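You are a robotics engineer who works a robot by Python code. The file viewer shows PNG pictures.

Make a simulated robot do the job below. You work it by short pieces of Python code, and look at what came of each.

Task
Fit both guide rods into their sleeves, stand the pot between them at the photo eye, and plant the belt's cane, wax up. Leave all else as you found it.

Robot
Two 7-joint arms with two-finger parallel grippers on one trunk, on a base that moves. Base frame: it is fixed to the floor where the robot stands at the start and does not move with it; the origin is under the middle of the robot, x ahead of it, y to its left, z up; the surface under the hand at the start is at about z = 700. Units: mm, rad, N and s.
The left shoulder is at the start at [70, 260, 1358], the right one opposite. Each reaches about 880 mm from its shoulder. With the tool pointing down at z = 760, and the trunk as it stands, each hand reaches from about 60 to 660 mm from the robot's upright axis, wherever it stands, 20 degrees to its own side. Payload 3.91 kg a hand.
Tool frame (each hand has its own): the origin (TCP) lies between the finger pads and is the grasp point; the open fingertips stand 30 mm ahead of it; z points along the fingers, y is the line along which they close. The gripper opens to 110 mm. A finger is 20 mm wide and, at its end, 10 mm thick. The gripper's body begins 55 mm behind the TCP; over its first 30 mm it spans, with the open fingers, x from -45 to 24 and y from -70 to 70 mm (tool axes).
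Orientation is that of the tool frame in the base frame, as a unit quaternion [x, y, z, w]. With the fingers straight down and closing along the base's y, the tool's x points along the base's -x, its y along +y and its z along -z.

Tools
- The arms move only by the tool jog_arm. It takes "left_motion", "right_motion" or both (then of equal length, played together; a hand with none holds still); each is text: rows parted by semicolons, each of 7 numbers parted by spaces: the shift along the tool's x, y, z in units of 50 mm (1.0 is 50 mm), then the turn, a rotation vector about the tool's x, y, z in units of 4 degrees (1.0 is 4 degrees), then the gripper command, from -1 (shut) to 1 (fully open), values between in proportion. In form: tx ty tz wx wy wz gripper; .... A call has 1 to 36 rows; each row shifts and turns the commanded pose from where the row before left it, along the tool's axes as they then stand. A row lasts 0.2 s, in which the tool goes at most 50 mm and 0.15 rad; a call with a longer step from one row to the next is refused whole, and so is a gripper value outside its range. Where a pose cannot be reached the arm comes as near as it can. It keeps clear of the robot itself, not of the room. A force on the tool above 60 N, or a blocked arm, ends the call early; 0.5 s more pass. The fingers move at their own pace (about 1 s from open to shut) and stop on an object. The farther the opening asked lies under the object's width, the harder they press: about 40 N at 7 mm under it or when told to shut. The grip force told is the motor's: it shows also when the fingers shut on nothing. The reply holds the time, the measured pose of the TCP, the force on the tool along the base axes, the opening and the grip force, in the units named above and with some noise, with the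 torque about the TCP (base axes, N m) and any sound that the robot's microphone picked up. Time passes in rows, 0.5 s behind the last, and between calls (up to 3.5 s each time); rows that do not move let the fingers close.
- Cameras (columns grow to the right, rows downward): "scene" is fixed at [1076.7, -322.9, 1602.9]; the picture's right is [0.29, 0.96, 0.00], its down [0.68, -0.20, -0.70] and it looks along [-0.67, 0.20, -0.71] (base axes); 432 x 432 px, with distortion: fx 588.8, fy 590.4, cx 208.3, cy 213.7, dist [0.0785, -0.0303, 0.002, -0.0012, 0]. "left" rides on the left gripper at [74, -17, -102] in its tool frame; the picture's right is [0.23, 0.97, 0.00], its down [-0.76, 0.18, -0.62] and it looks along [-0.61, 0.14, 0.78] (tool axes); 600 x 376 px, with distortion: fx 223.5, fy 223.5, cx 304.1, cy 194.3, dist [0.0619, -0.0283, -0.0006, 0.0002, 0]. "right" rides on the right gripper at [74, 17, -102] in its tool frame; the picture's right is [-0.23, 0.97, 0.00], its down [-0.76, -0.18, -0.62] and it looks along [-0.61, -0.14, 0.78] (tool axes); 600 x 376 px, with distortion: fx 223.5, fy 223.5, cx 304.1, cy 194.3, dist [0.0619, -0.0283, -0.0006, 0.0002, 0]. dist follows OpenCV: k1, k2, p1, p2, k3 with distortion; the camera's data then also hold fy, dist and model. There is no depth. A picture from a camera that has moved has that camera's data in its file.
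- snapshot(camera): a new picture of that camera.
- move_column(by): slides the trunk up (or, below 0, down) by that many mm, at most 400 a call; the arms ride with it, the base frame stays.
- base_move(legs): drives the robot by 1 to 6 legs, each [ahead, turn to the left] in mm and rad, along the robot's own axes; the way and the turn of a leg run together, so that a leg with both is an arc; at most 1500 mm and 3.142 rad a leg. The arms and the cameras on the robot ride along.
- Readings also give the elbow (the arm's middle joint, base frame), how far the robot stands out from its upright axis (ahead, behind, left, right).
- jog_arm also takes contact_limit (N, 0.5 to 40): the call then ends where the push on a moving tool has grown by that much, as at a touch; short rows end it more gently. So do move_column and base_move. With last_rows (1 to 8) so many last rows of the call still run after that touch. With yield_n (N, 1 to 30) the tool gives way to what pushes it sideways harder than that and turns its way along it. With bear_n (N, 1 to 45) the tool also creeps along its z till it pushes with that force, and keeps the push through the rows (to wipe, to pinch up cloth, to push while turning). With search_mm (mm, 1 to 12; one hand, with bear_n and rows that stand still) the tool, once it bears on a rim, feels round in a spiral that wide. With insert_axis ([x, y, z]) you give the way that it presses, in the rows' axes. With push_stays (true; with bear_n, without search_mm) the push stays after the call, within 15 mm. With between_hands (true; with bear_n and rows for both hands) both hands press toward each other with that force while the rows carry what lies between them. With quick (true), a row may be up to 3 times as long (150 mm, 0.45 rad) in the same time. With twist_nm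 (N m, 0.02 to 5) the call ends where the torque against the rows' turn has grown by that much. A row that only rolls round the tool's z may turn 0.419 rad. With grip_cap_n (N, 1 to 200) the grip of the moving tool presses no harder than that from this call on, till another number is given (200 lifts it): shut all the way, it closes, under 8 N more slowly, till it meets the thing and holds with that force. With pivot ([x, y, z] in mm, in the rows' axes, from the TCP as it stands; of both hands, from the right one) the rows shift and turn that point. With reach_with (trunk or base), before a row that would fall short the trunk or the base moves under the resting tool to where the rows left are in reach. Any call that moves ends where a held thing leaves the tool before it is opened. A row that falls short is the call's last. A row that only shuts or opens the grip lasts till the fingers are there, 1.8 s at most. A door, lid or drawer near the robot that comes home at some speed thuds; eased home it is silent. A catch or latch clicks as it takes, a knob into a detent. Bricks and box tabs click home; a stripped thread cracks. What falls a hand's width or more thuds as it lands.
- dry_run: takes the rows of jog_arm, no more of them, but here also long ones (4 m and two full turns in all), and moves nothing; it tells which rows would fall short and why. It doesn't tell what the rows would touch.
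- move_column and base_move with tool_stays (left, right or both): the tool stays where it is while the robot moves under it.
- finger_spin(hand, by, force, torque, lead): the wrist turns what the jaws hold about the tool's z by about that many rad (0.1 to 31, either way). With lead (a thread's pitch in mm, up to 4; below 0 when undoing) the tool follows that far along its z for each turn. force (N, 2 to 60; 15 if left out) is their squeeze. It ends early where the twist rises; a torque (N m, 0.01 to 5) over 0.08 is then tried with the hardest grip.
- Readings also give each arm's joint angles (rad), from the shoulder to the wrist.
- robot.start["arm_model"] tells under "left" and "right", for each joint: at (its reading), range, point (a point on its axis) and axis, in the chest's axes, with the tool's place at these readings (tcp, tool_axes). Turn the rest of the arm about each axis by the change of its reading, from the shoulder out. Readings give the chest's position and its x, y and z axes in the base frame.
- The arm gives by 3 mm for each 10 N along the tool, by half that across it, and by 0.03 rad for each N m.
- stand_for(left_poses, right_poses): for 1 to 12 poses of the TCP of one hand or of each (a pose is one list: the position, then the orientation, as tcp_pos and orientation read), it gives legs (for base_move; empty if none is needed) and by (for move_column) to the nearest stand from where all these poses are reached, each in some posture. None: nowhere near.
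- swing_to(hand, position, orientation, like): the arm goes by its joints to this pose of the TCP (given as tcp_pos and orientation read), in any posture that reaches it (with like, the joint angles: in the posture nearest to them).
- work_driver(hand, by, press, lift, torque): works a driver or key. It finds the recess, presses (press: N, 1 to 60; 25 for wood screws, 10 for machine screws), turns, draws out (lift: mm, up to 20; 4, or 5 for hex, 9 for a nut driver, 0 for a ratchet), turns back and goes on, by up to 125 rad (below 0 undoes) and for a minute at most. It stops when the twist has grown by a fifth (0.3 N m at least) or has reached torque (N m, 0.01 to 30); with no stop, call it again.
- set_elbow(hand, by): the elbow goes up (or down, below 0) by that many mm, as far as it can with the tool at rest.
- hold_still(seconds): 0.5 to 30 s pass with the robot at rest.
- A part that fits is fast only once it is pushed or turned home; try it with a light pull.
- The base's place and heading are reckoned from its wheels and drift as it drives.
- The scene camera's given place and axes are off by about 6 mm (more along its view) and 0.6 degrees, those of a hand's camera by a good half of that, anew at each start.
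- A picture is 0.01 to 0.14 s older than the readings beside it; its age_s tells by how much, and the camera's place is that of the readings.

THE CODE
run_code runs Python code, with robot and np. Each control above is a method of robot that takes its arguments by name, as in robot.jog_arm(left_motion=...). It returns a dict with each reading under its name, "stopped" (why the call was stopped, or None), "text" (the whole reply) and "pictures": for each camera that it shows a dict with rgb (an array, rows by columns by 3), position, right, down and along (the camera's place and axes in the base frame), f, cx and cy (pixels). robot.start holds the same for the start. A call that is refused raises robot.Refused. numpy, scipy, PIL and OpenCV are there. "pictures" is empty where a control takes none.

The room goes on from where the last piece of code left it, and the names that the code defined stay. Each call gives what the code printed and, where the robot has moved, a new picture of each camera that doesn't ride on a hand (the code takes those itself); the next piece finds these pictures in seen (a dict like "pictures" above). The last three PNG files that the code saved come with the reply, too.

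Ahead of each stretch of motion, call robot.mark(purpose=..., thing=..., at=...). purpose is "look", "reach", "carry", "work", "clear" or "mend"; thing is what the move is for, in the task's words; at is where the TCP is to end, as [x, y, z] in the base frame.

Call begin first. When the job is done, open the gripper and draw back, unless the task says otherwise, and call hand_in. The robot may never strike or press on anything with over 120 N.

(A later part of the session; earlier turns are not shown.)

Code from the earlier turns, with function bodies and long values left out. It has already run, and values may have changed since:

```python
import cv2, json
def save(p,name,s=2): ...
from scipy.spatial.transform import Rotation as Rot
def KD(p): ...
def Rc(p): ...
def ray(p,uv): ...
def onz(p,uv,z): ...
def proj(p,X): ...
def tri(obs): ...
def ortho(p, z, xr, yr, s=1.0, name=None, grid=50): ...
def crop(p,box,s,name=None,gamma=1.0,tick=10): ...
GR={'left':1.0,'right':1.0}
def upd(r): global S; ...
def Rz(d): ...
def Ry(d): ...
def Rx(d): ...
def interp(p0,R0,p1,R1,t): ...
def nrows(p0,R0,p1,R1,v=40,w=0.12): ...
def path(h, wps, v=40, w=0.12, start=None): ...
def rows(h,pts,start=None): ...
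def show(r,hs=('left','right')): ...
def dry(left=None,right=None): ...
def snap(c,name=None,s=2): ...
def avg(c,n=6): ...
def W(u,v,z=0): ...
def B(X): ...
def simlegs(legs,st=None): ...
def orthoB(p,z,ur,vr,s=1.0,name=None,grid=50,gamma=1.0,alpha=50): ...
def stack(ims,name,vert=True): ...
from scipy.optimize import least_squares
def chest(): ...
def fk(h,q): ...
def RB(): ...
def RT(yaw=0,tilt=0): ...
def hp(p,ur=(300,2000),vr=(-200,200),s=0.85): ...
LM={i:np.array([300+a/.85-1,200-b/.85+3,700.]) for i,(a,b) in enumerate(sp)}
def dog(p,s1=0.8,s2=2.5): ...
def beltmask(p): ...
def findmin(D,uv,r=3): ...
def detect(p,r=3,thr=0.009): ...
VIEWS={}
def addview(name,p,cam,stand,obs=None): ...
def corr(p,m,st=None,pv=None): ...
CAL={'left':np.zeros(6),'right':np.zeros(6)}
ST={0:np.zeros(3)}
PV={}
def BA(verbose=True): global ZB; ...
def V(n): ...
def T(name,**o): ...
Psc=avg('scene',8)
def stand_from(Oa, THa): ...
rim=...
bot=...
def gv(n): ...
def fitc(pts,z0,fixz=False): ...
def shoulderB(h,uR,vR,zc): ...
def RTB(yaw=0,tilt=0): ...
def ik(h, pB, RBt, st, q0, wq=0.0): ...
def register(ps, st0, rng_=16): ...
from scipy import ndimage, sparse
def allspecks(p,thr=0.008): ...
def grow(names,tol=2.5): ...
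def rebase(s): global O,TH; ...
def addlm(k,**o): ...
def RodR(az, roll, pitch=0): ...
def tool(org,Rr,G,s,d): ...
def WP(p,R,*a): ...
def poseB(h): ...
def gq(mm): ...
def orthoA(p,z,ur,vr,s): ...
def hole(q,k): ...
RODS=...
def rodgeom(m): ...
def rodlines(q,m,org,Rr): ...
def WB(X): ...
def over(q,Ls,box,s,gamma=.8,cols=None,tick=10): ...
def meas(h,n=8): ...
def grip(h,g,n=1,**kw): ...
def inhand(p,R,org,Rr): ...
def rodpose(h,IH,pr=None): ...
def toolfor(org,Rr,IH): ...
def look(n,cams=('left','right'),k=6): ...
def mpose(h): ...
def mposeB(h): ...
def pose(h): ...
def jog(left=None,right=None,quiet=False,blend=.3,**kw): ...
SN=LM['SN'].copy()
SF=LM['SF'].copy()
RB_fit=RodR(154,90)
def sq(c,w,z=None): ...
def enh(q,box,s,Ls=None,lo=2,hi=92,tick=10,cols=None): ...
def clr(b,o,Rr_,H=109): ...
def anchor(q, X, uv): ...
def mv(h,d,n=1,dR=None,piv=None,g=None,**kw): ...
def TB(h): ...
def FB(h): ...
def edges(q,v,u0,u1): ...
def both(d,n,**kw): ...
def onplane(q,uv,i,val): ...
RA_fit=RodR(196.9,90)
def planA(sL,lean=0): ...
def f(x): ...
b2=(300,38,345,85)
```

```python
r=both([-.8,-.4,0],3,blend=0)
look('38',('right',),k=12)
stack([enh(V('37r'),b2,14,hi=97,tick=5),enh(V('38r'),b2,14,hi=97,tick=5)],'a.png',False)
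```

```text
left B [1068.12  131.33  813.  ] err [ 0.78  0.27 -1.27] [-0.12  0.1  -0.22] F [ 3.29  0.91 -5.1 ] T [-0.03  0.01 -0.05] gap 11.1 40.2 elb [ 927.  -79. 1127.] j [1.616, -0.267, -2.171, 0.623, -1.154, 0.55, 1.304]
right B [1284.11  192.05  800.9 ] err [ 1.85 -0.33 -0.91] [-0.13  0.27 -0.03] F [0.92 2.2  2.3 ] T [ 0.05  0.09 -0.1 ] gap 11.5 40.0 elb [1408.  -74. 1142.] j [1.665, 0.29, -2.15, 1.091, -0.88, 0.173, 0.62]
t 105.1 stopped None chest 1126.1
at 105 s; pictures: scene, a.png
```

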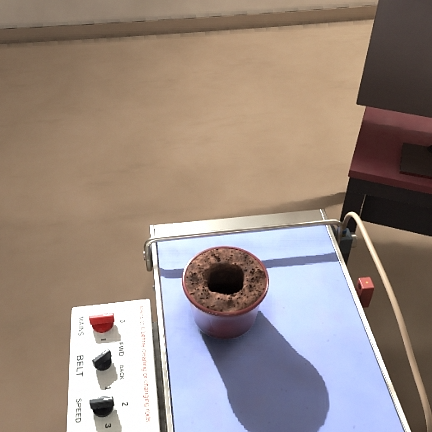

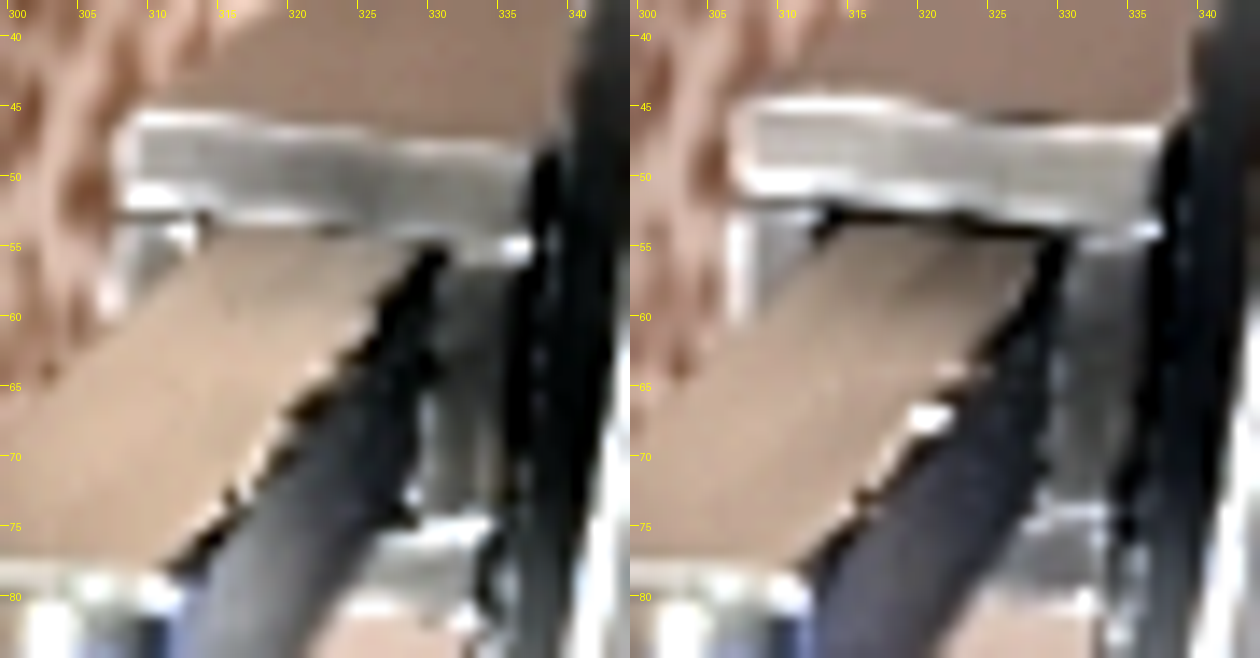

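```python
a={}
for h,dz in (('left',-21),('right',-20)):
    p,R=poseB(h);a[h]=path(h,[WP(p+[.3,.3,dz/5],R,None,1),WP(p+[.4,.7,dz],R,None,4)])
r=jog(**a,contact_limit=18,blend=.1)
if not r['stopped'] and np.linalg.norm(FB('left')+FB('right'))<14:
    r=both([0,0,-37],8,contact_limit=18,blend=.1)
look('39',('right',),k=8)
stack([enh(V('38r'),(270,20,370,160),6,hi=97),enh(V('39r'),(270,20,370,160),6,hi=97)],'a.png',False)
```

```text
left B [1068.18  132.66  793.8 ] err [0.44 0.9  0.53] [-0.09 -0.02 -0.33] F [ 0.15 -3.02 -3.3 ] T [ 0.05 -0.03 -0.19] gap 11.1 40.0 elb [ 936.  -83. 1106.] j [1.573, -0.288, -2.211, 0.569, -1.122, 0.564, 1.293]
right B [1283.26  192.2   780.3 ] err [ 0.61 -0.88 -1.51] [-0.13  0.28 -0.15] F [0.02 2.65 1.2 ] T [ 0.03  0.16 -0.16] gap 11.5 40.0 elb [1403.  -70. 1129.] j [1.625, 0.283, -2.152, 1.061, -0.855, 0.159, 0.609]
t 106.7 stopped None chest 1126.2
left B [1066.8   132.41  756.4 ] err [-0.99  0.56  0.08] [-0.25 -0.29 -0.08] F [ 3.39  0.93 -4.2 ] T [-0.13 -0.11 -0.1 ] gap 11.1 39.8 elb [ 951.  -94. 1079.] j [1.489, -0.328, -2.306, 0.466, -1.054, 0.616, 1.297]
right B [1284.44  192.42  742.4 ] err [ 1.73 -0.57 -2.26] [-0.2   0.09  0.08] F [ 0.82 -1.68  2.6 ] T [-0.04  0.14 -0.06] gap 11.5 40.2 elb [1396.  -70. 1102.] j [1.55, 0.257, -2.162, 0.983, -0.815, 0.157, 0.576]
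t 108.6 stopped None chest 1126.2
at 109 s; pictures: scene, a.png
```

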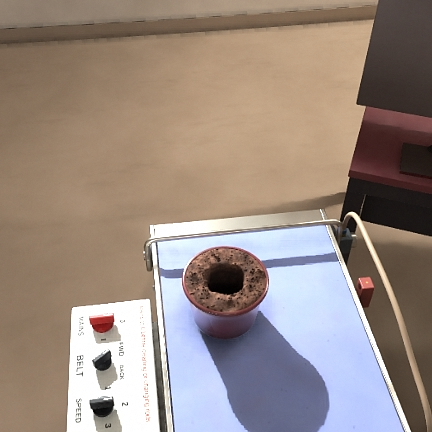

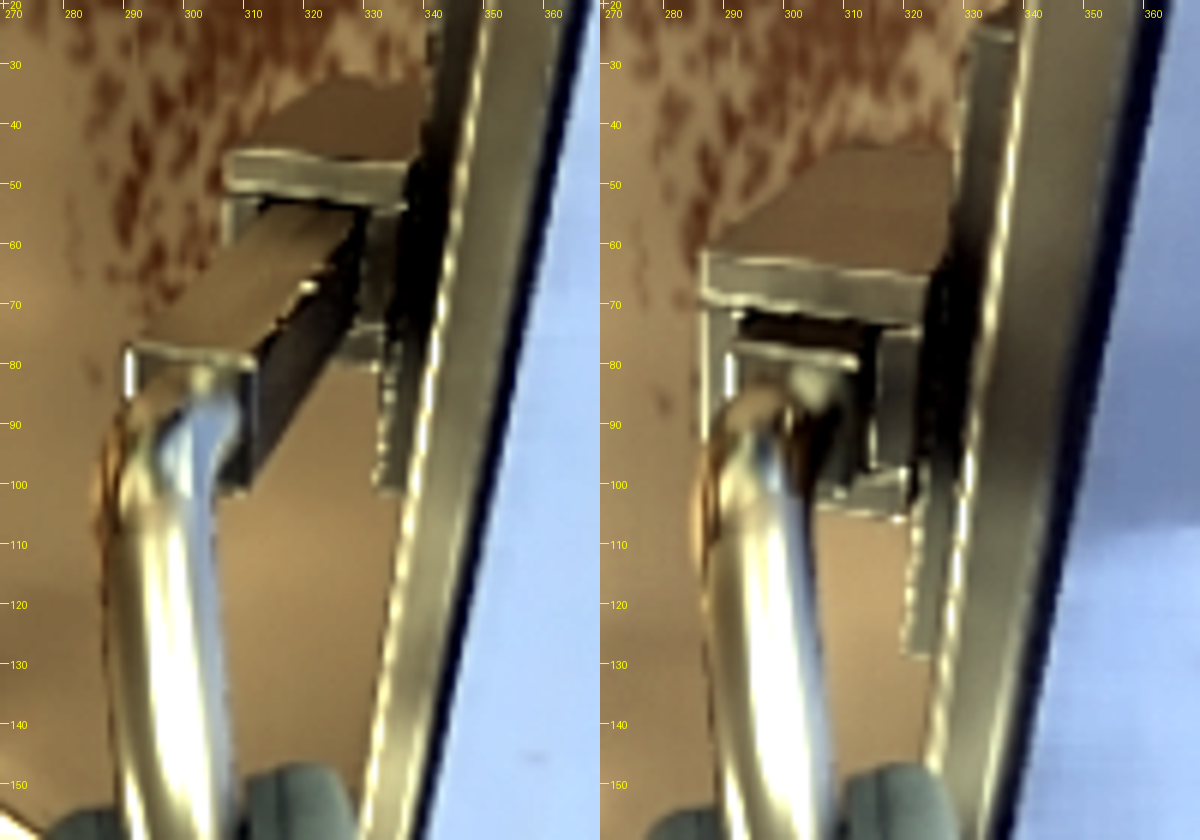

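```python
a={}
for h,dz in (('left',-2.0),('right',-8)):
    p,R=poseB(h);a[h]=path(h,[WP(p+[.3,0,dz],R,None,4)])
r=jog(**a,blend=0)
look('40',('right',),k=8)
stack([enh(V('39r'),(270,20,370,160),6,hi=97),enh(V('40r'),(270,20,370,160),6,hi=97)],'a.png',False)
```

```text
left B [1068.53  132.42  754.9 ] err [0.54 0.52 0.57] [ 0.05  0.04 -0.17] F [ 3.49  1.46 -4.7 ] T [-0.07 -0.03 -0.08] gap 11.1 40.2 elb [ 949.  -93. 1077.] j [1.484, -0.337, -2.325, 0.452, -1.045, 0.628, 1.302]
right B [1284.34  193.01  741.9 ] err [1.14 0.07 5.47] [-0.07  0.12 -0.04] F [ 1.56 -0.73 11.5 ] T [-0.03  0.08 -0.06] gap 11.5 40.2 elb [1397.  -69. 1100.] j [1.543, 0.257, -2.161, 0.977, -0.808, 0.152, 0.572]
t 109.7 stopped None chest 1127.5
at 110 s; pictures: scene, a.png
```

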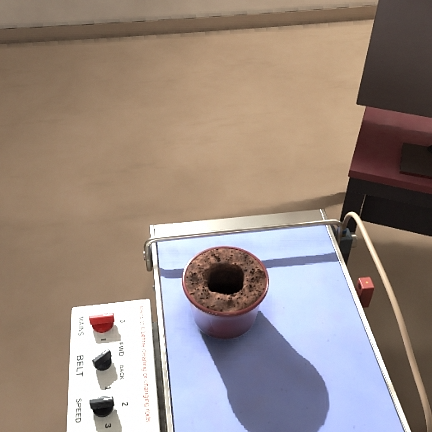

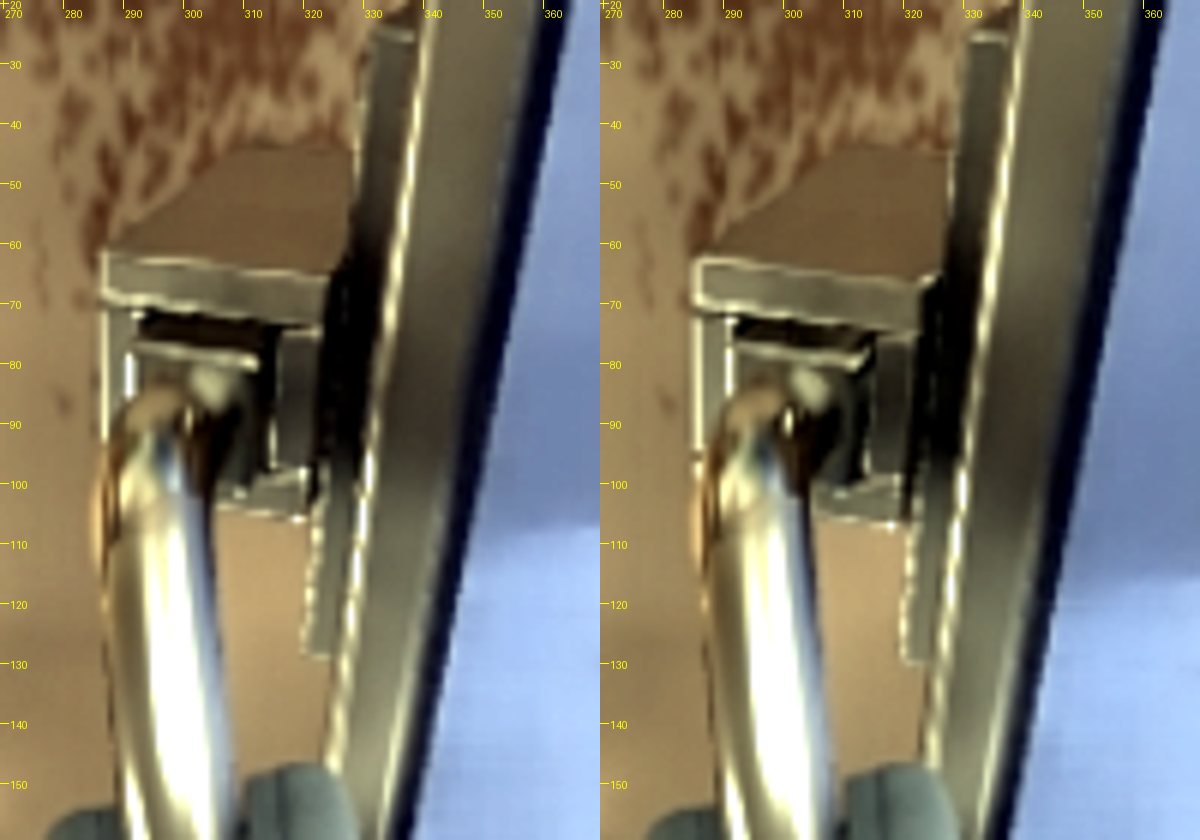

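```python
r=mv('right',[0,0,-5],2,blend=0)
r=mv('right',[0,0,10],1,blend=0)
robot.mark(purpose='clear',thing='long guide rod',at=list(W(*(poseB('right')[0]+[0,0,50]))))
r=upd(robot.jog_arm(left_motion='0 0 0 0 0 0 %.3f'%gq(32),right_motion='0 0 0 0 0 0 %.3f'%gq(30)));GR['left']=gq(32);GR['right']=gq(30);show(r)
POT=np.array([247.5,-59,700.]);TGT=np.array([802,8.5,700.])
Rpot=RTB(-34);rad=np.array([np.cos(np.radians(34)),-np.sin(np.radians(34)),0]);print(Rpot.apply([0,1,0]))
gP=POT+rad*52+[0,0,90];sP=TGT+rad*52+[0,0,90]
pl,Rl=poseB('left');p,R=poseB('right')
Lt=path('left',[WP(pl+[-8,-3,40],Rl,gq(32),2),WP([950,95,860],interp(pl,Rl,gP,Rpot,.2)[1],gq(70),3),WP(gP+[0,0,80],Rpot,gq(70),15)])
wR=(np.array([1130,20,850.]),RTB(95,28))
Rt=path('right',[WP(p+R.apply([0,0,-45]),R,gq(30),3),WP(p+R.apply([0,0,-90]),R,gq(60),3),WP(*wR,1,14)])
L2=[WP(gP,Rpot,0),WP(gP+[0,0,75],Rpot,0),WP((gP+sP)/2+[0,0,75],Rpot,0),WP(sP+[0,0,75],Rpot,0),WP(sP,Rpot,0)]
r=dry(Lt+L2,Rt+Rt[-1:]*5)
```

```text
right B [1284.35  192.91  741.8 ] err [ 0.02 -0.1   4.9 ] [ 0.48 -0.   -0.01] F [ 1.46 -2.98 22.4 ] T [-0.01 -0.06 -0.09] gap 11.5 40.3 elb [1394.  -69. 1096.] j [1.539, 0.257, -2.161, 0.977, -0.805, 0.147, 0.571]
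t 110.4 stopped None chest 1127.1
right B [1284.05  193.46  741.7 ] err [-0.29  0.46 -5.2 ] [ 0.05 -0.19 -0.26] F [0.76 0.85 3.2 ] T [ 0.1  -0.03 -0.22] gap 11.5 40.3 elb [1397.  -69. 1100.] j [1.545, 0.258, -2.157, 0.984, -0.817, 0.143, 0.578]
t 110.9 stopped None chest 1125.1
t 111.9 stopped: None
left pos [1347.1, -84.4, 753.7] q [-0.055, 0.998, -0.007, 0.031] F [-0.3, -0.2, 0.3] T [-0.01, -0.01, -0.03] gap 32.1 gf 0.0 elbow [1192.3, -287.2, 1071.2] j [1.484, -0.342, -2.34, 0.445, -1.044, 0.642, 1.302]
right pos [1567.9, -67.4, 740.5] q [0.989, 0.054, -0.003, -0.134] F [-0.1, 0.4, -0.9] T [0.05, -0.02, -0.03] gap 29.5 gf 0.0 elbow [1633.1, -345.0, 1100.1] j [1.543, 0.258, -2.157, 0.986, -0.812, 0.143, 0.569]
base [1225.6, -718.3, 1.38] chest [1225.9, -716.3, 1125.4]
  > left joints allow a turn about the tool's z of: [4.538, -1.745]
  > right joints allow a turn about the tool's z of: [6.283, -3.84]
[-0.83  0.56  0.  ]
every row is in reach
at 112 s; pictures: scene
```

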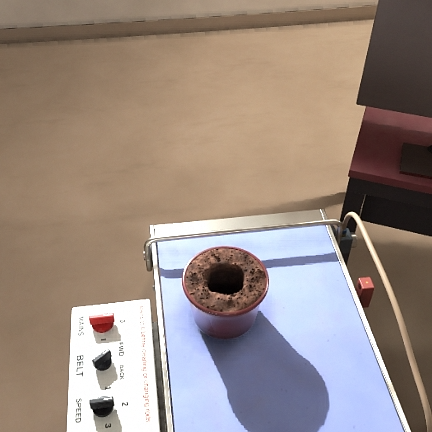

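```python
robot.mark(purpose='reach',thing='pot',at=list(W(*gP)))
r=jog(Lt,Rt)
look('41',k=8)
oA=np.array([SF[0],SF[1],726.5]);oB=np.array([SN[0],SN[1],735.])
def circ(c,r_,n=36):
    a=np.linspace(0,2*np.pi,n+1);P_=np.array(c)+r_*np.stack([np.cos(a),np.sin(a),0*a],1);return [(P_[i],P_[i+1]) for i in range(n)]
for n in ['41l','41r']:
    q=V(n);over(q,rodlines(q,RODS['A'],oA,RA_fit)+rodlines(q,RODS['B'],oB,RB_fit)+circ(POT+[0,0,97],76)+circ(POT+[0,0,97],30),(0,0,600,300),2.4,tick=50).save(n+'.png')
```

```text
left B [291.   -86.56 871.7 ] err [0.39 1.52 1.7 ] [-0.13  0.19  0.05] F [-0.49 -0.09  0.4 ] T [-0.03 -0.01 -0.01] gap 70.1 0.0 elb [ 479. -243. 1158.] j [1.857, 1.084, -2.417, 0.6, -1.33, 0.559, 0.511]
right B [1130.85   19.01  849.4 ] err [ 0.85 -0.99 -0.6 ] [0.01 0.16 0.32] F [-0.34  0.75  0.  ] T [ 0.01  0.   -0.03] gap 109.7 0.0 elb [1458.  -87. 1140.] j [1.63, 0.436, -1.824, 1.703, -0.88, 0.208, 1.218]
t 116.4 stopped None chest 1125.0
at 116 s; pictures: scene, 41l.png, 41r.png
```

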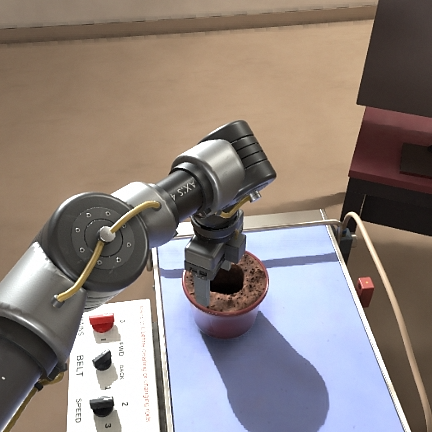

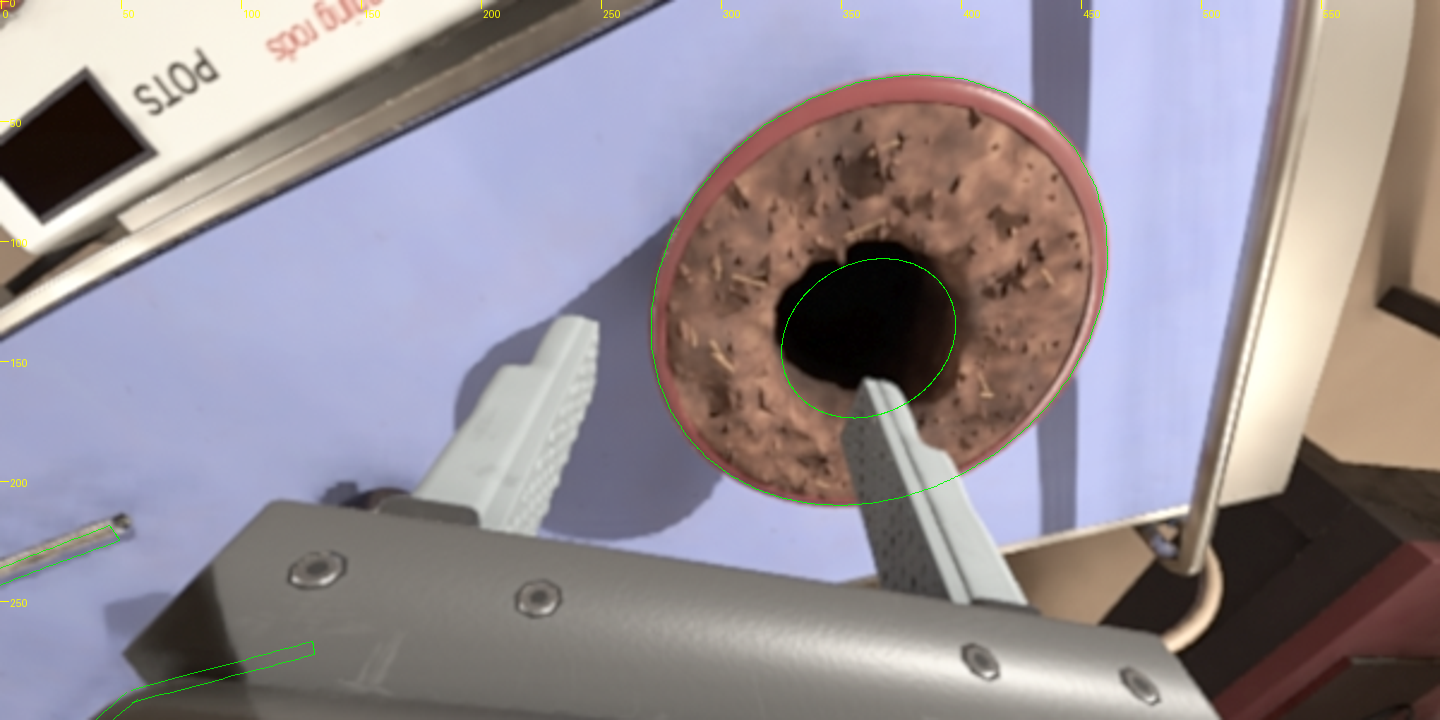

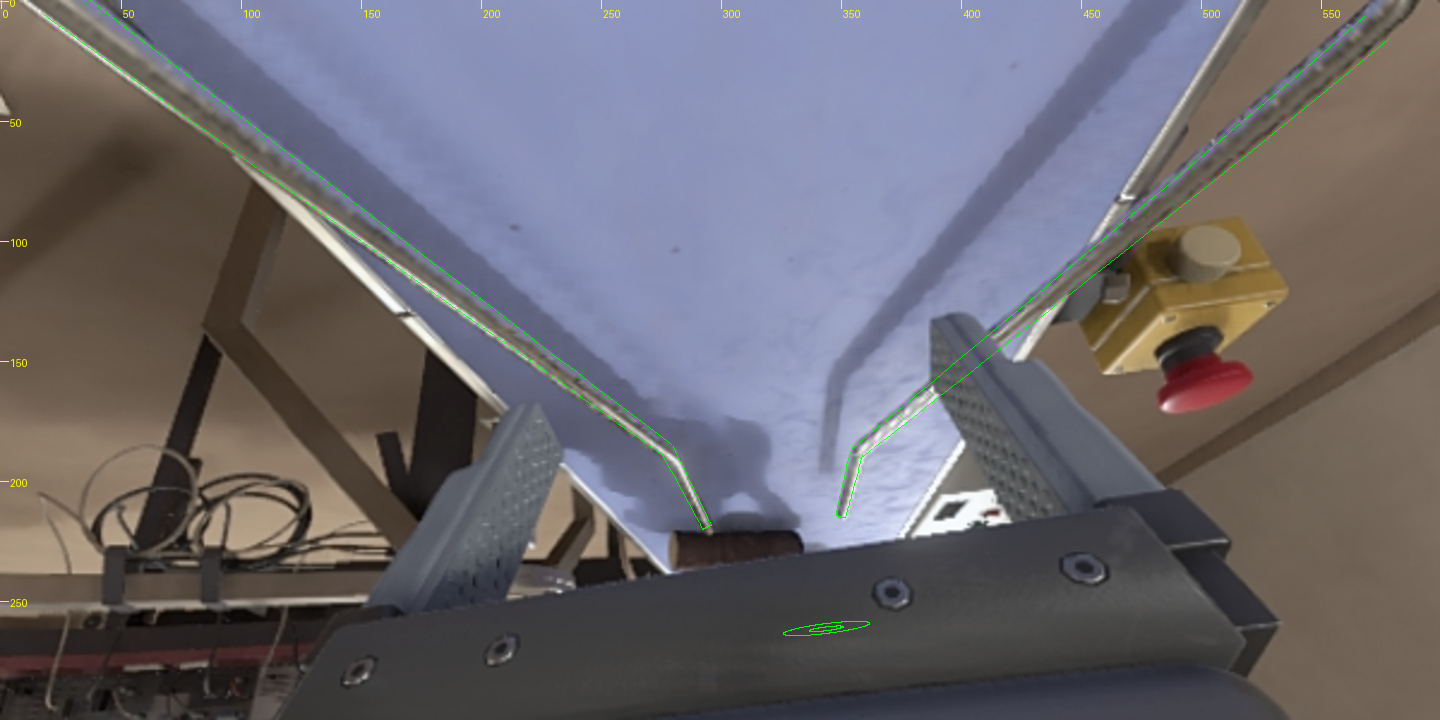

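```python
def refit(n):
    # refine a view's place from the known specks
    v=VIEWS[n];q=corr(v['p'],CAL[v['cam']],ST[v['stand']]);ob=detect(q,r=3,thr=.008)
    if len(ob)<3: print(n,'few specks',len(ob));return
    X=WB(np.array([LM[k] for k in ob]));U=np.array(list(ob.values()))
    def f(x): return np.concatenate([(proj(corr(v['p'],CAL[v['cam']],ST[v['stand']],x),X)-U).ravel()/.35,x[:3]/1.0,x[3:]/.002])
    s=least_squares(f,np.zeros(6),loss='cauchy',f_scale=2,x_scale=[1,1,1,.002,.002,.002]);PV[n]=s.x
    print(n,len(ob),s.x[:3],np.degrees(s.x[3:]),'med',np.median(np.abs(s.fun[:-6]))*.35)
refit('41r')
stack([orthoB(V('41r'),728,(660,960),(-110,130),2.5,grid=20,alpha=40),orthoB(V('41l'),795,(160,340),(-150,30),3.3,grid=20,alpha=40,gamma=.5)],'a.png',False)
T('B end',v41l=(54,217),v41r=(350,214.5))
for n in ['11l','12l']: refit(n)
T('lens',v11l=(183,105.5),v9r=(421,147))
for nm,a,b in [('r1',(505.5,116.5),(476,120)),('r2',(533,131.5),(459,121))]: T(nm,v11l=a,v3r=b)
stack([crop(V('11l'),(135,85,200,125),10),crop(V('9r'),(395,120,450,160),10),crop(V('11l'),(495,65,580,140),6)],'b.png',False)
```

```text
41r 18 [-0.39 -0.6  -2.22] [0.06 0.02 0.03] med 0.3669777221081176
B end [685.22 -64.51 730.25] [0.5, 0.5]
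11l 15 [-0.4  -0.24  0.41] [-0.05  0.    0.01] med 0.15217265490554155
12l 15 [-1.18  0.47  0.87] [-0.11 -0.06 -0.09] med 0.14334380066922847
lens [ 763.16 -209.44  748.94] [1.0, 1.0]
r1 [866.93 177.3  746.23] [6.3, 6.3]
r2 [897.79 213.44 732.46] [19.7, 19.7]
at 116 s; pictures: a.png, b.png
```

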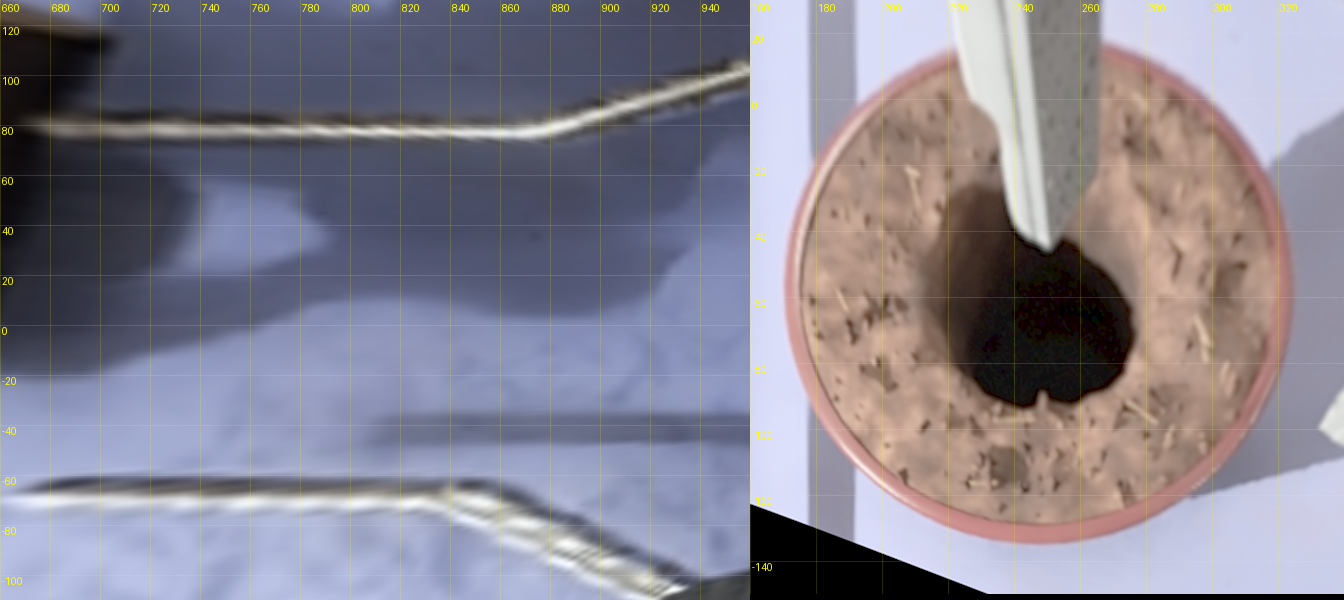

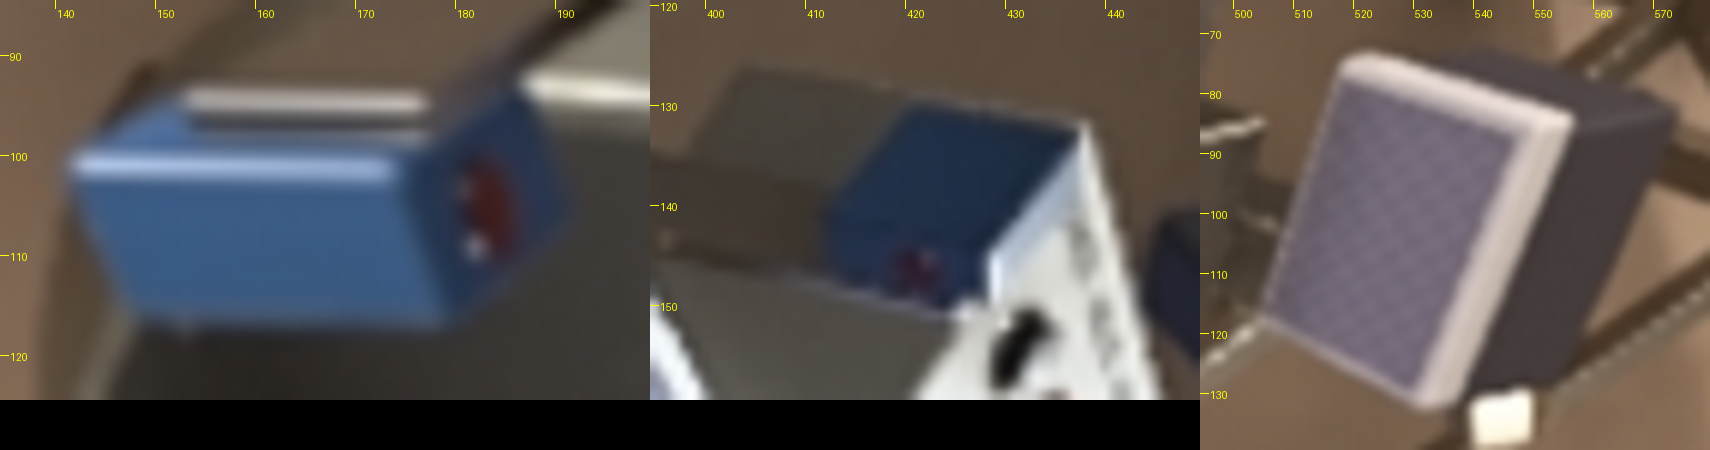

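```python
POT=np.array([247.5,-57.8,700.]);TGT=np.array([803,6.8,700.])
gP=POT+rad*52+[0,0,88];sP=TGT+rad*52+[0,0,88]
r=jog(left=path('left',[WP(gP+[0,0,52],Rpot,gq(70),1),WP(gP,Rpot,gq(70),3)]),contact_limit=5)
assert not r['stopped']
r=grip('left',-1)
print(FB('left'),TB('left'))
look('42',('left',),k=4)
q=V('42l');over(q,circ(POT+[0,0,97],76)+circ(POT+[0,0,1],58),(100,0,600,300),2.4,tick=50).save('l.png')
```

```text
left B [290.52 -85.63 788.7 ] err [-0.09  1.25  0.7 ] [-0.13  0.19  0.05] F [-0.55 -0.31  0.  ] T [-0.02  0.02 -0.02] gap 70.1 0.1 elb [ 481. -234. 1108.] j [1.562, 1.066, -2.267, 0.539, -1.157, 0.581, 0.581]
t 120.2 stopped None chest 1125.5
t 121.8 stopped: None
left pos [541.5, -158.9, 789.4] q [-0.388, 0.922, 0.004, -0.002] F [-0.6, 0.3, -0.2] T [0.28, 0.33, 0.0] gap 44.9 gf 39.1 elbow [703.1, -342.9, 1107.1] j [1.567, 1.077, -2.253, 0.552, -1.157, 0.562, 0.583]
base [1225.6, -718.2, 1.38] chest [1224.7, -715.7, 1125.5]
  > left joints allow a turn about the tool's z of: [3.665, -2.618]
[-0.64  0.19 -0.2 ] [0.22 0.38 0.  ]
at 122 s; pictures: scene, l.png
```

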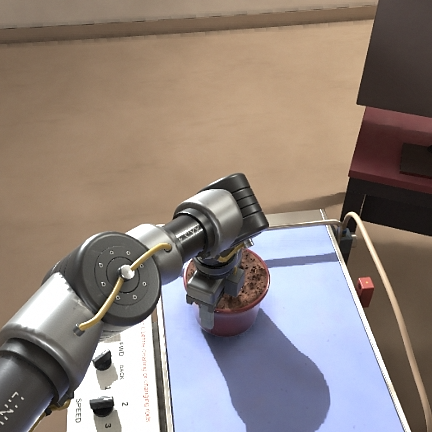

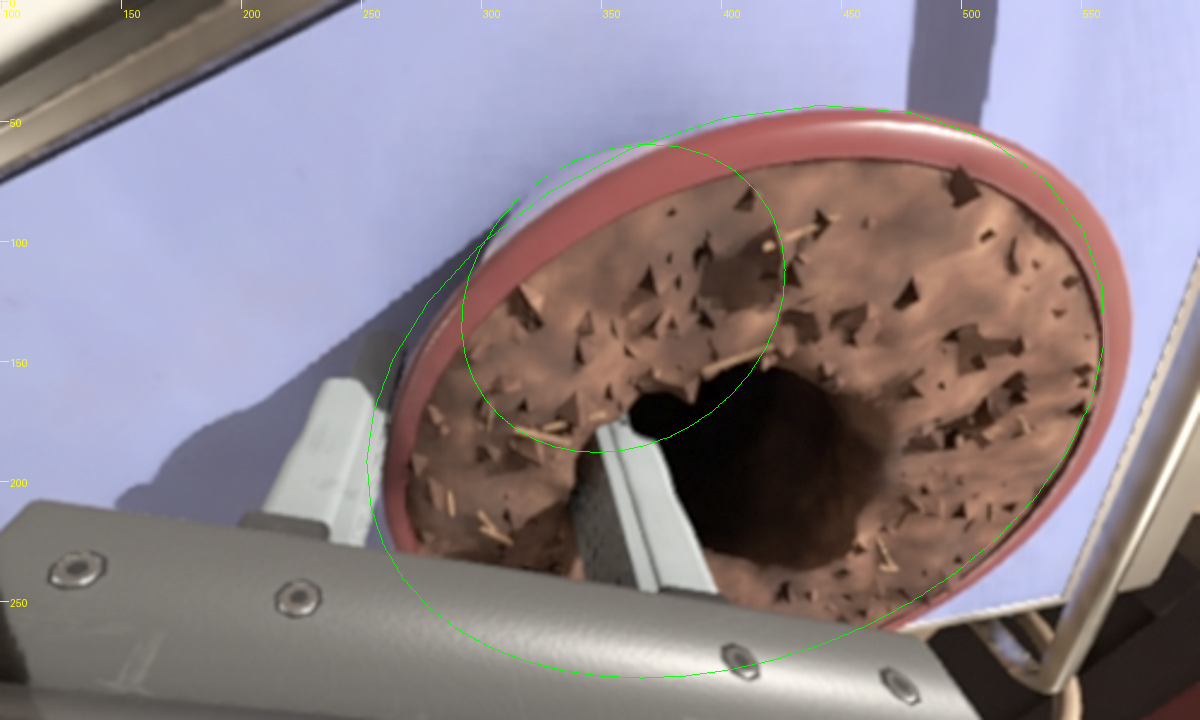

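```python
robot.mark(purpose='carry',thing='pot to the photo eye',at=list(W(*sP)))
pl,Rl=poseB('left')
r=jog(left=path('left',[WP(pl+[0,0,10],Rl,-1,2),WP(pl+[6,2,32],Rl,-1,2)]))
look('43',('left',),k=4)
def rimpts(q):
    a=q['rgb'].astype(float);m=((a[...,0]-a[...,1]>45)&(a[...,1]-a[...,2]<12)).astype(np.uint8)
    return m
q=V('43l');c=POT+[6,2,32]-rad*3
over(q,circ(c+[0,0,97],76)+circ(c+[0,0,1],58),(200,0,600,300),3.2,tick=20).save('l.png')
```

```text
left B [296.02 -82.89 822.4 ] err [-0.57  1.61  2.19] [ 0.04 -0.06  0.04] F [ 1.35 -0.16 -5.5 ] T [-0.14 -0.17  0.  ] gap 43.8 36.0 elb [ 476. -248. 1129.] j [1.686, 1.108, -2.234, 0.621, -1.264, 0.476, 0.555]
t 124.1 stopped None chest 1126.8
at 124 s; pictures: scene, l.png
```

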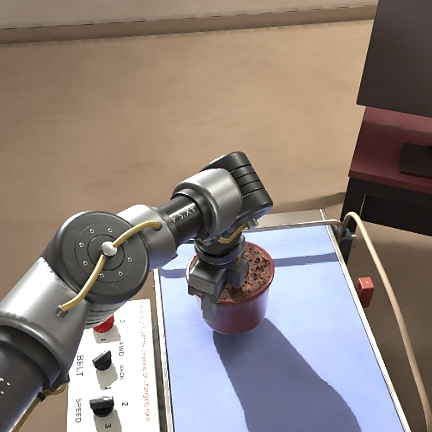

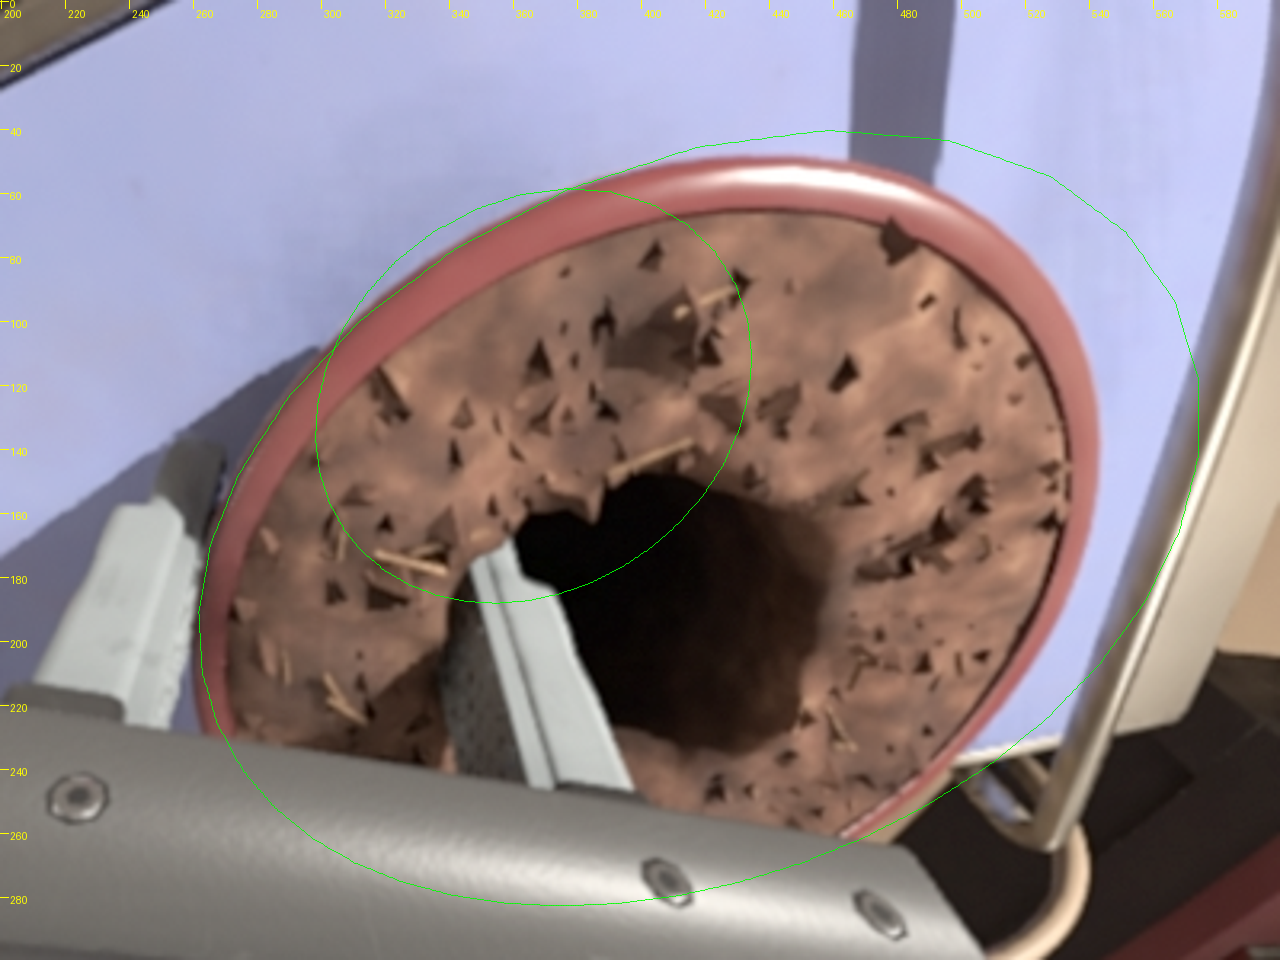

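```python
def fitrim(q,pts,c0,Rr=76.2):
    def f(x):
        n=Rot.from_rotvec([x[3],x[4],0]).apply([0,0,1]);r=[]
        for uv in pts:
            o_,d=ray(q,uv);ob=B(o_);db=RB().inv().apply(d);X=ob+db*np.dot(x[:3]-ob,n)/np.dot(db,n);r.append(np.linalg.norm(X-x[:3])-Rr)
        return r
    s=least_squares(f,[*c0,0,0],x_scale=[1,1,1,.01,.01]);print(s.x[:3],np.degrees(s.x[3:]),np.std(s.fun));return s.x[:3],Rot.from_rotvec([s.x[3],s.x[4],0])
def rimauto(q,c,Rp_=Rot.identity(),Rr=76.2,rng_=14):
    a=cv2.GaussianBlur(q['rgb'].astype(np.float32),(0,0),.7);red=a[...,0]-a[...,2];out=[]
    for t in np.radians(np.arange(0,360,6)):
        e=Rp_.apply([np.cos(t),np.sin(t),0]);uv=proj(q,WB(np.array([c+e*Rr,c+e*(Rr+1)])))
        if not np.isfinite(uv).all(): continue
        n=uv[1]-uv[0];n/=np.linalg.norm(n);ss=np.arange(-rng_,rng_,.25);P_=uv[0]+ss[:,None]*n
        if P_.min()<1 or P_[:,0].max()>598 or P_[:,1].max()>374: continue
        pr=ndimage.map_coordinates(red,[P_[:,1],P_[:,0]],order=1)
        if pr[-1]>-12 or pr.max()<25: continue
        i=np.nonzero(pr>(pr[-1]+40)/2)[0][-1];out.append(tuple(P_[i]))
    return out
q=V('43l')
c1,R1_=fitrim(q,[(262,190),(266,165),(280,135),(300,109),(340,78),(380,58),(440,48.5),(480,55),(515,75),(536,105),(543.5,140),(538,185),(520,220),(495,246)],POT+[6,2,125])
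pts=rimauto(q,c1,R1_,rng_=8);print(len(pts));c1,R1_=fitrim(q,pts,c1)
for n in ['41l','42l']:
    pts=rimauto(V(n),POT+[0,0,97]-(rad*3 if n=='42l' else 0));print(n,len(pts));fitrim(V(n),pts,POT+[0,0,97])
```

```text
[253.   -51.39 824.84] [ 8.   -4.57] 0.3305299429881619
27
[253.42 -52.13 826.15] [ 5.38 -6.  ] 0.09903662174833248
41l 54
[247.91 -59.3  798.22] [0.19 0.47] 0.3348049271227805
42l 30
[243.98 -56.13 796.93] [1.37 1.56] 0.22063579474255057
at 124 s; pictures: none, as the robot has not moved
```

```python
look('44',('left',),k=6);Psc2=avg('scene',8)
q=V('44l')
stack([crop(V('43l'),(200,20,580,280),2,tick=50),crop(q,(200,20,580,280),2,tick=50)],'l.png',False)
stack([crop(Psc,(170,225,290,345),6),crop(Psc2,(170,225,290,345),6)],'s.png',False)
```

```text
at 124 s; pictures: l.png, s.png
```

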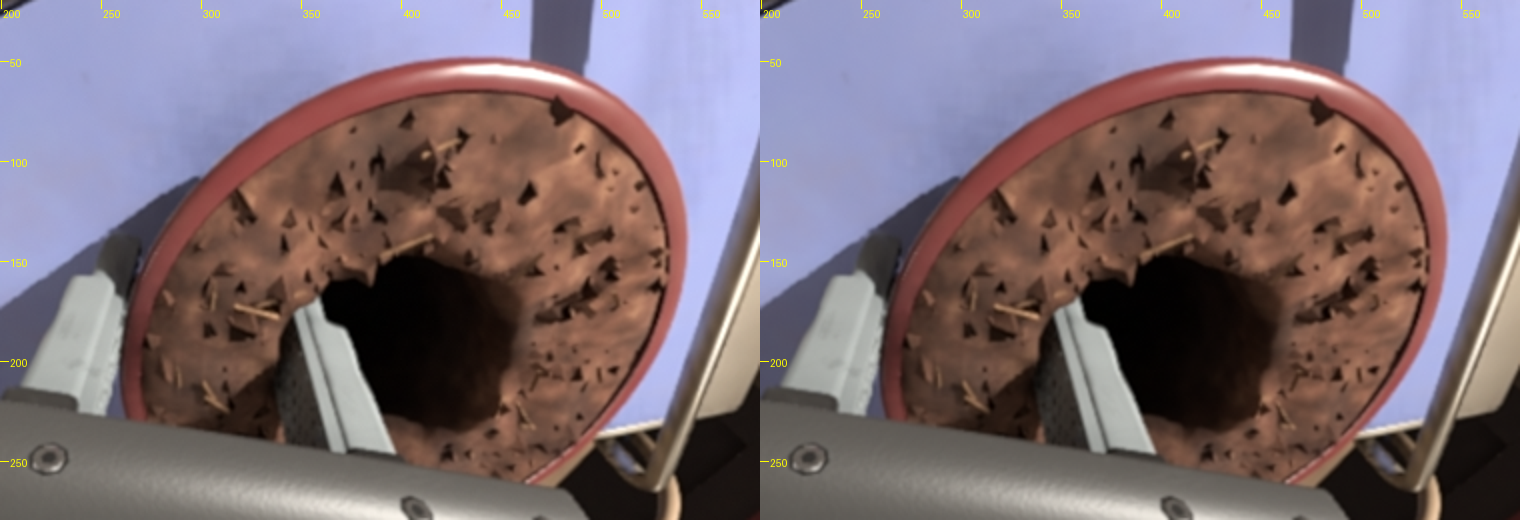

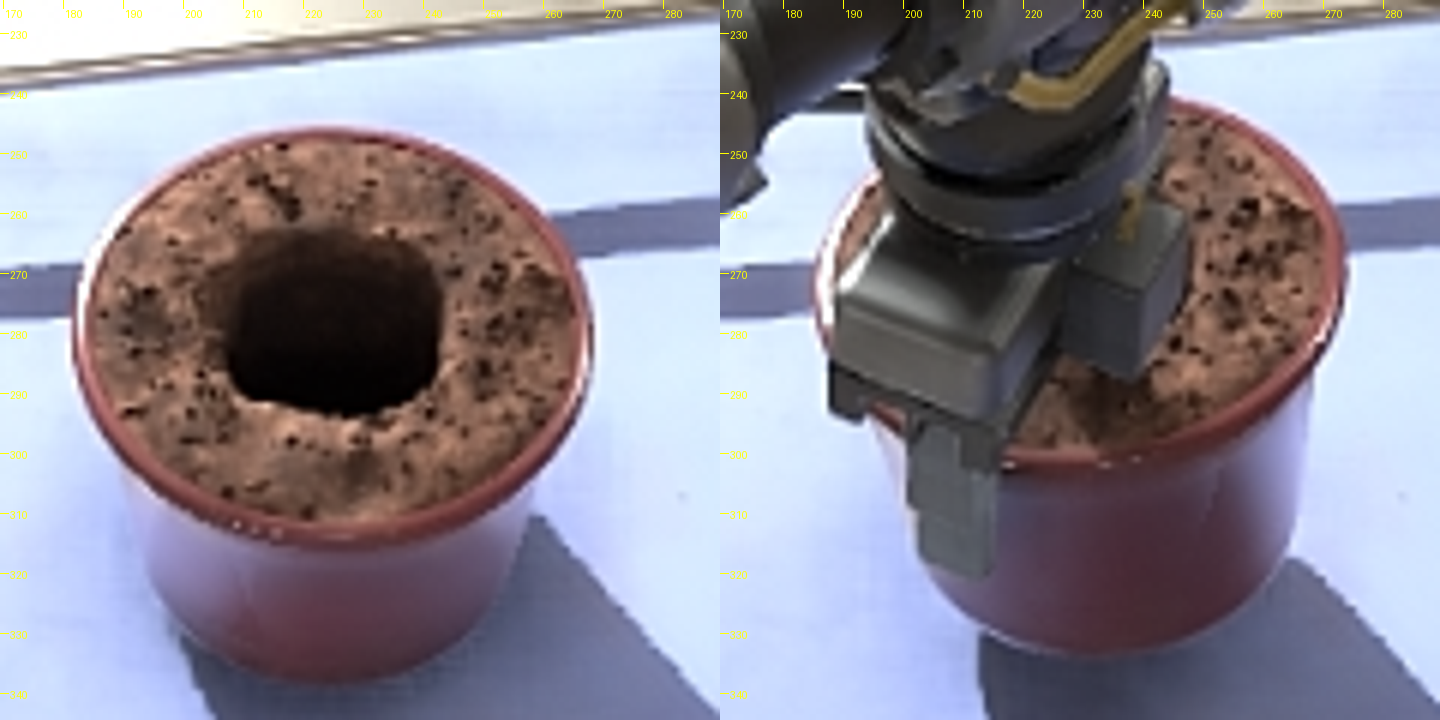

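```python
SC=corr(Psc,np.zeros(6),ST[1])
def cres(q,pts,c,R_,Rr,dz=0):
    n=R_.apply([0,0,1]);c=c+n*dz;r=[]
    for uv in pts:
        o_,d=ray(q,uv);ob=B(o_);db=RB().inv().apply(d);X=ob+db*np.dot(c-ob,n)/np.dot(db,n);r.append(np.linalg.norm(X-c)-Rr)
    return r
c0=np.array([247.7,-58.7,797.8]);I3=Rot.identity()
s=least_squares(lambda x:cres(corr(Psc,np.r_[x[:3],0,0,0],ST[1]),rim['sc'],c0,I3,x[3])+cres(corr(Psc,np.r_[x[:3],0,0,0],ST[1]),bot['sc'],c0,I3,x[4],-96)+[x[2]/10],[0,0,0,76,58]);print(s.x,s.fun)
SC2=corr(Psc2,np.r_[s.x[:3],0,0,0],ST[1]);rs,rb=s.x[3:]
rim2=[(185.2,272),(274.3,270),(245,240.3),(262,248),(230,303.8),(255,296.5),(268.5,285),(191,257)];bot2=[(233,333.8),(212,328),(255,327)]
def f(x):
    R_=Rot.from_rotvec([x[3],x[4],0]);return list(np.array(cres(q,pts,x[:3]+x[5:8],R_,76.2))*1.0)+cres(SC2,rim2,x[:3],R_,rs)+cres(SC2,bot2,x[:3],R_,rb,-96)+list(x[5:8]*.5)
pts=rimauto(q,c1,R1_,rng_=8)
s=least_squares(f,[*c1,0,0,0,0,0],x_scale=[1,1,1,.01,.01,1,1,1]);print(s.x[:3],np.degrees(s.x[3:5]),s.x[5:],s.fun)
cR=s.x[:3];Rtilt=Rot.from_rotvec([s.x[3],s.x[4],0]);cB=cR+Rtilt.apply([0,0,-97.8]);print('bottom',cB,poseB('left')[0],mposeB('left')[0])
```

```text
[ 3.06 -1.1   0.58 75.48 57.2 ] [-0.43 -0.55  0.13  1.05 -0.17  0.73  0.05 -0.81  0.23 -0.19 -0.04  0.06]
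[253.77 -52.69 828.26] [ 5.26 -6.87] [ 0.02  0.2  -0.51] [-0.25  0.04 -0.04  0.03  0.08 -0.02 -0.01 -0.01 -0.02  0.06  0.03  0.08  0.05  0.03  0.02  0.16 -0.06 -0.2  -0.27 -0.1   0.08  0.1   0.02 -0.08  0.09  0.26
 -0.32 -0.59  0.01  0.76 -0.55  0.21 -0.18 -0.28  0.55  0.23  0.05  0.58  0.01  0.1  -0.26]
bottom [265.45 -43.75 731.57] [296.41 -84.02 820.87] [296.02 -82.89 822.4 ]
at 124 s; pictures: none, as the robot has not moved
```

```python
pl,Rl=poseB('left');IHp=inhand(pl,Rl,cB,Rtilt)
def potpose(c): return toolfor(np.array(c,float),I3,IHp)
Lt=path('left',[WP(*potpose([290,-42,765]),-1,3),WP(*potpose([340,-38,778]),-1,2),WP(*potpose([765,3,778]),-1,12),WP(*potpose([798,6.5,772]),-1,2),WP(*potpose(TGT+[0,0,58]),-1,2)])
r=dry(Lt+[WP(*potpose(TGT),-1)]);assert r['text'].startswith('every')
r=jog(left=Lt)
look('45',k=6)
c=TGT+[0,0,58]
for n in ['45l','45r']:
    q=V(n);over(q,circ(c+[0,0,97.8],76)+circ(c+[0,0,1],58),(0,0,600,300),2.4,tick=50).save(n+'.png')
```

```text
every row is in reach
left B [419.55 -66.3  868.4 ] err [-425.07  -40.99   22.14] [-0.15  0.37  0.2 ] F [-0.22 -0.45 -0.5 ] T [-0.03 -0.02  0.03] gap 0.0 30.7 elb [ 466. -274. 1174.] j [1.962, 1.168, -2.196, 1.344, -1.461, 0.096, 1.121]
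t 125.9 stopped stopped in row 7 (left hand): the held thing left the tool; the commanded pose is now the measured one chest 1126.2
  > stopped in row 7 (left hand): the held thing left the tool; the commanded pose is now the measured one
at 126 s; pictures: scene, 45l.png, 45r.png
```

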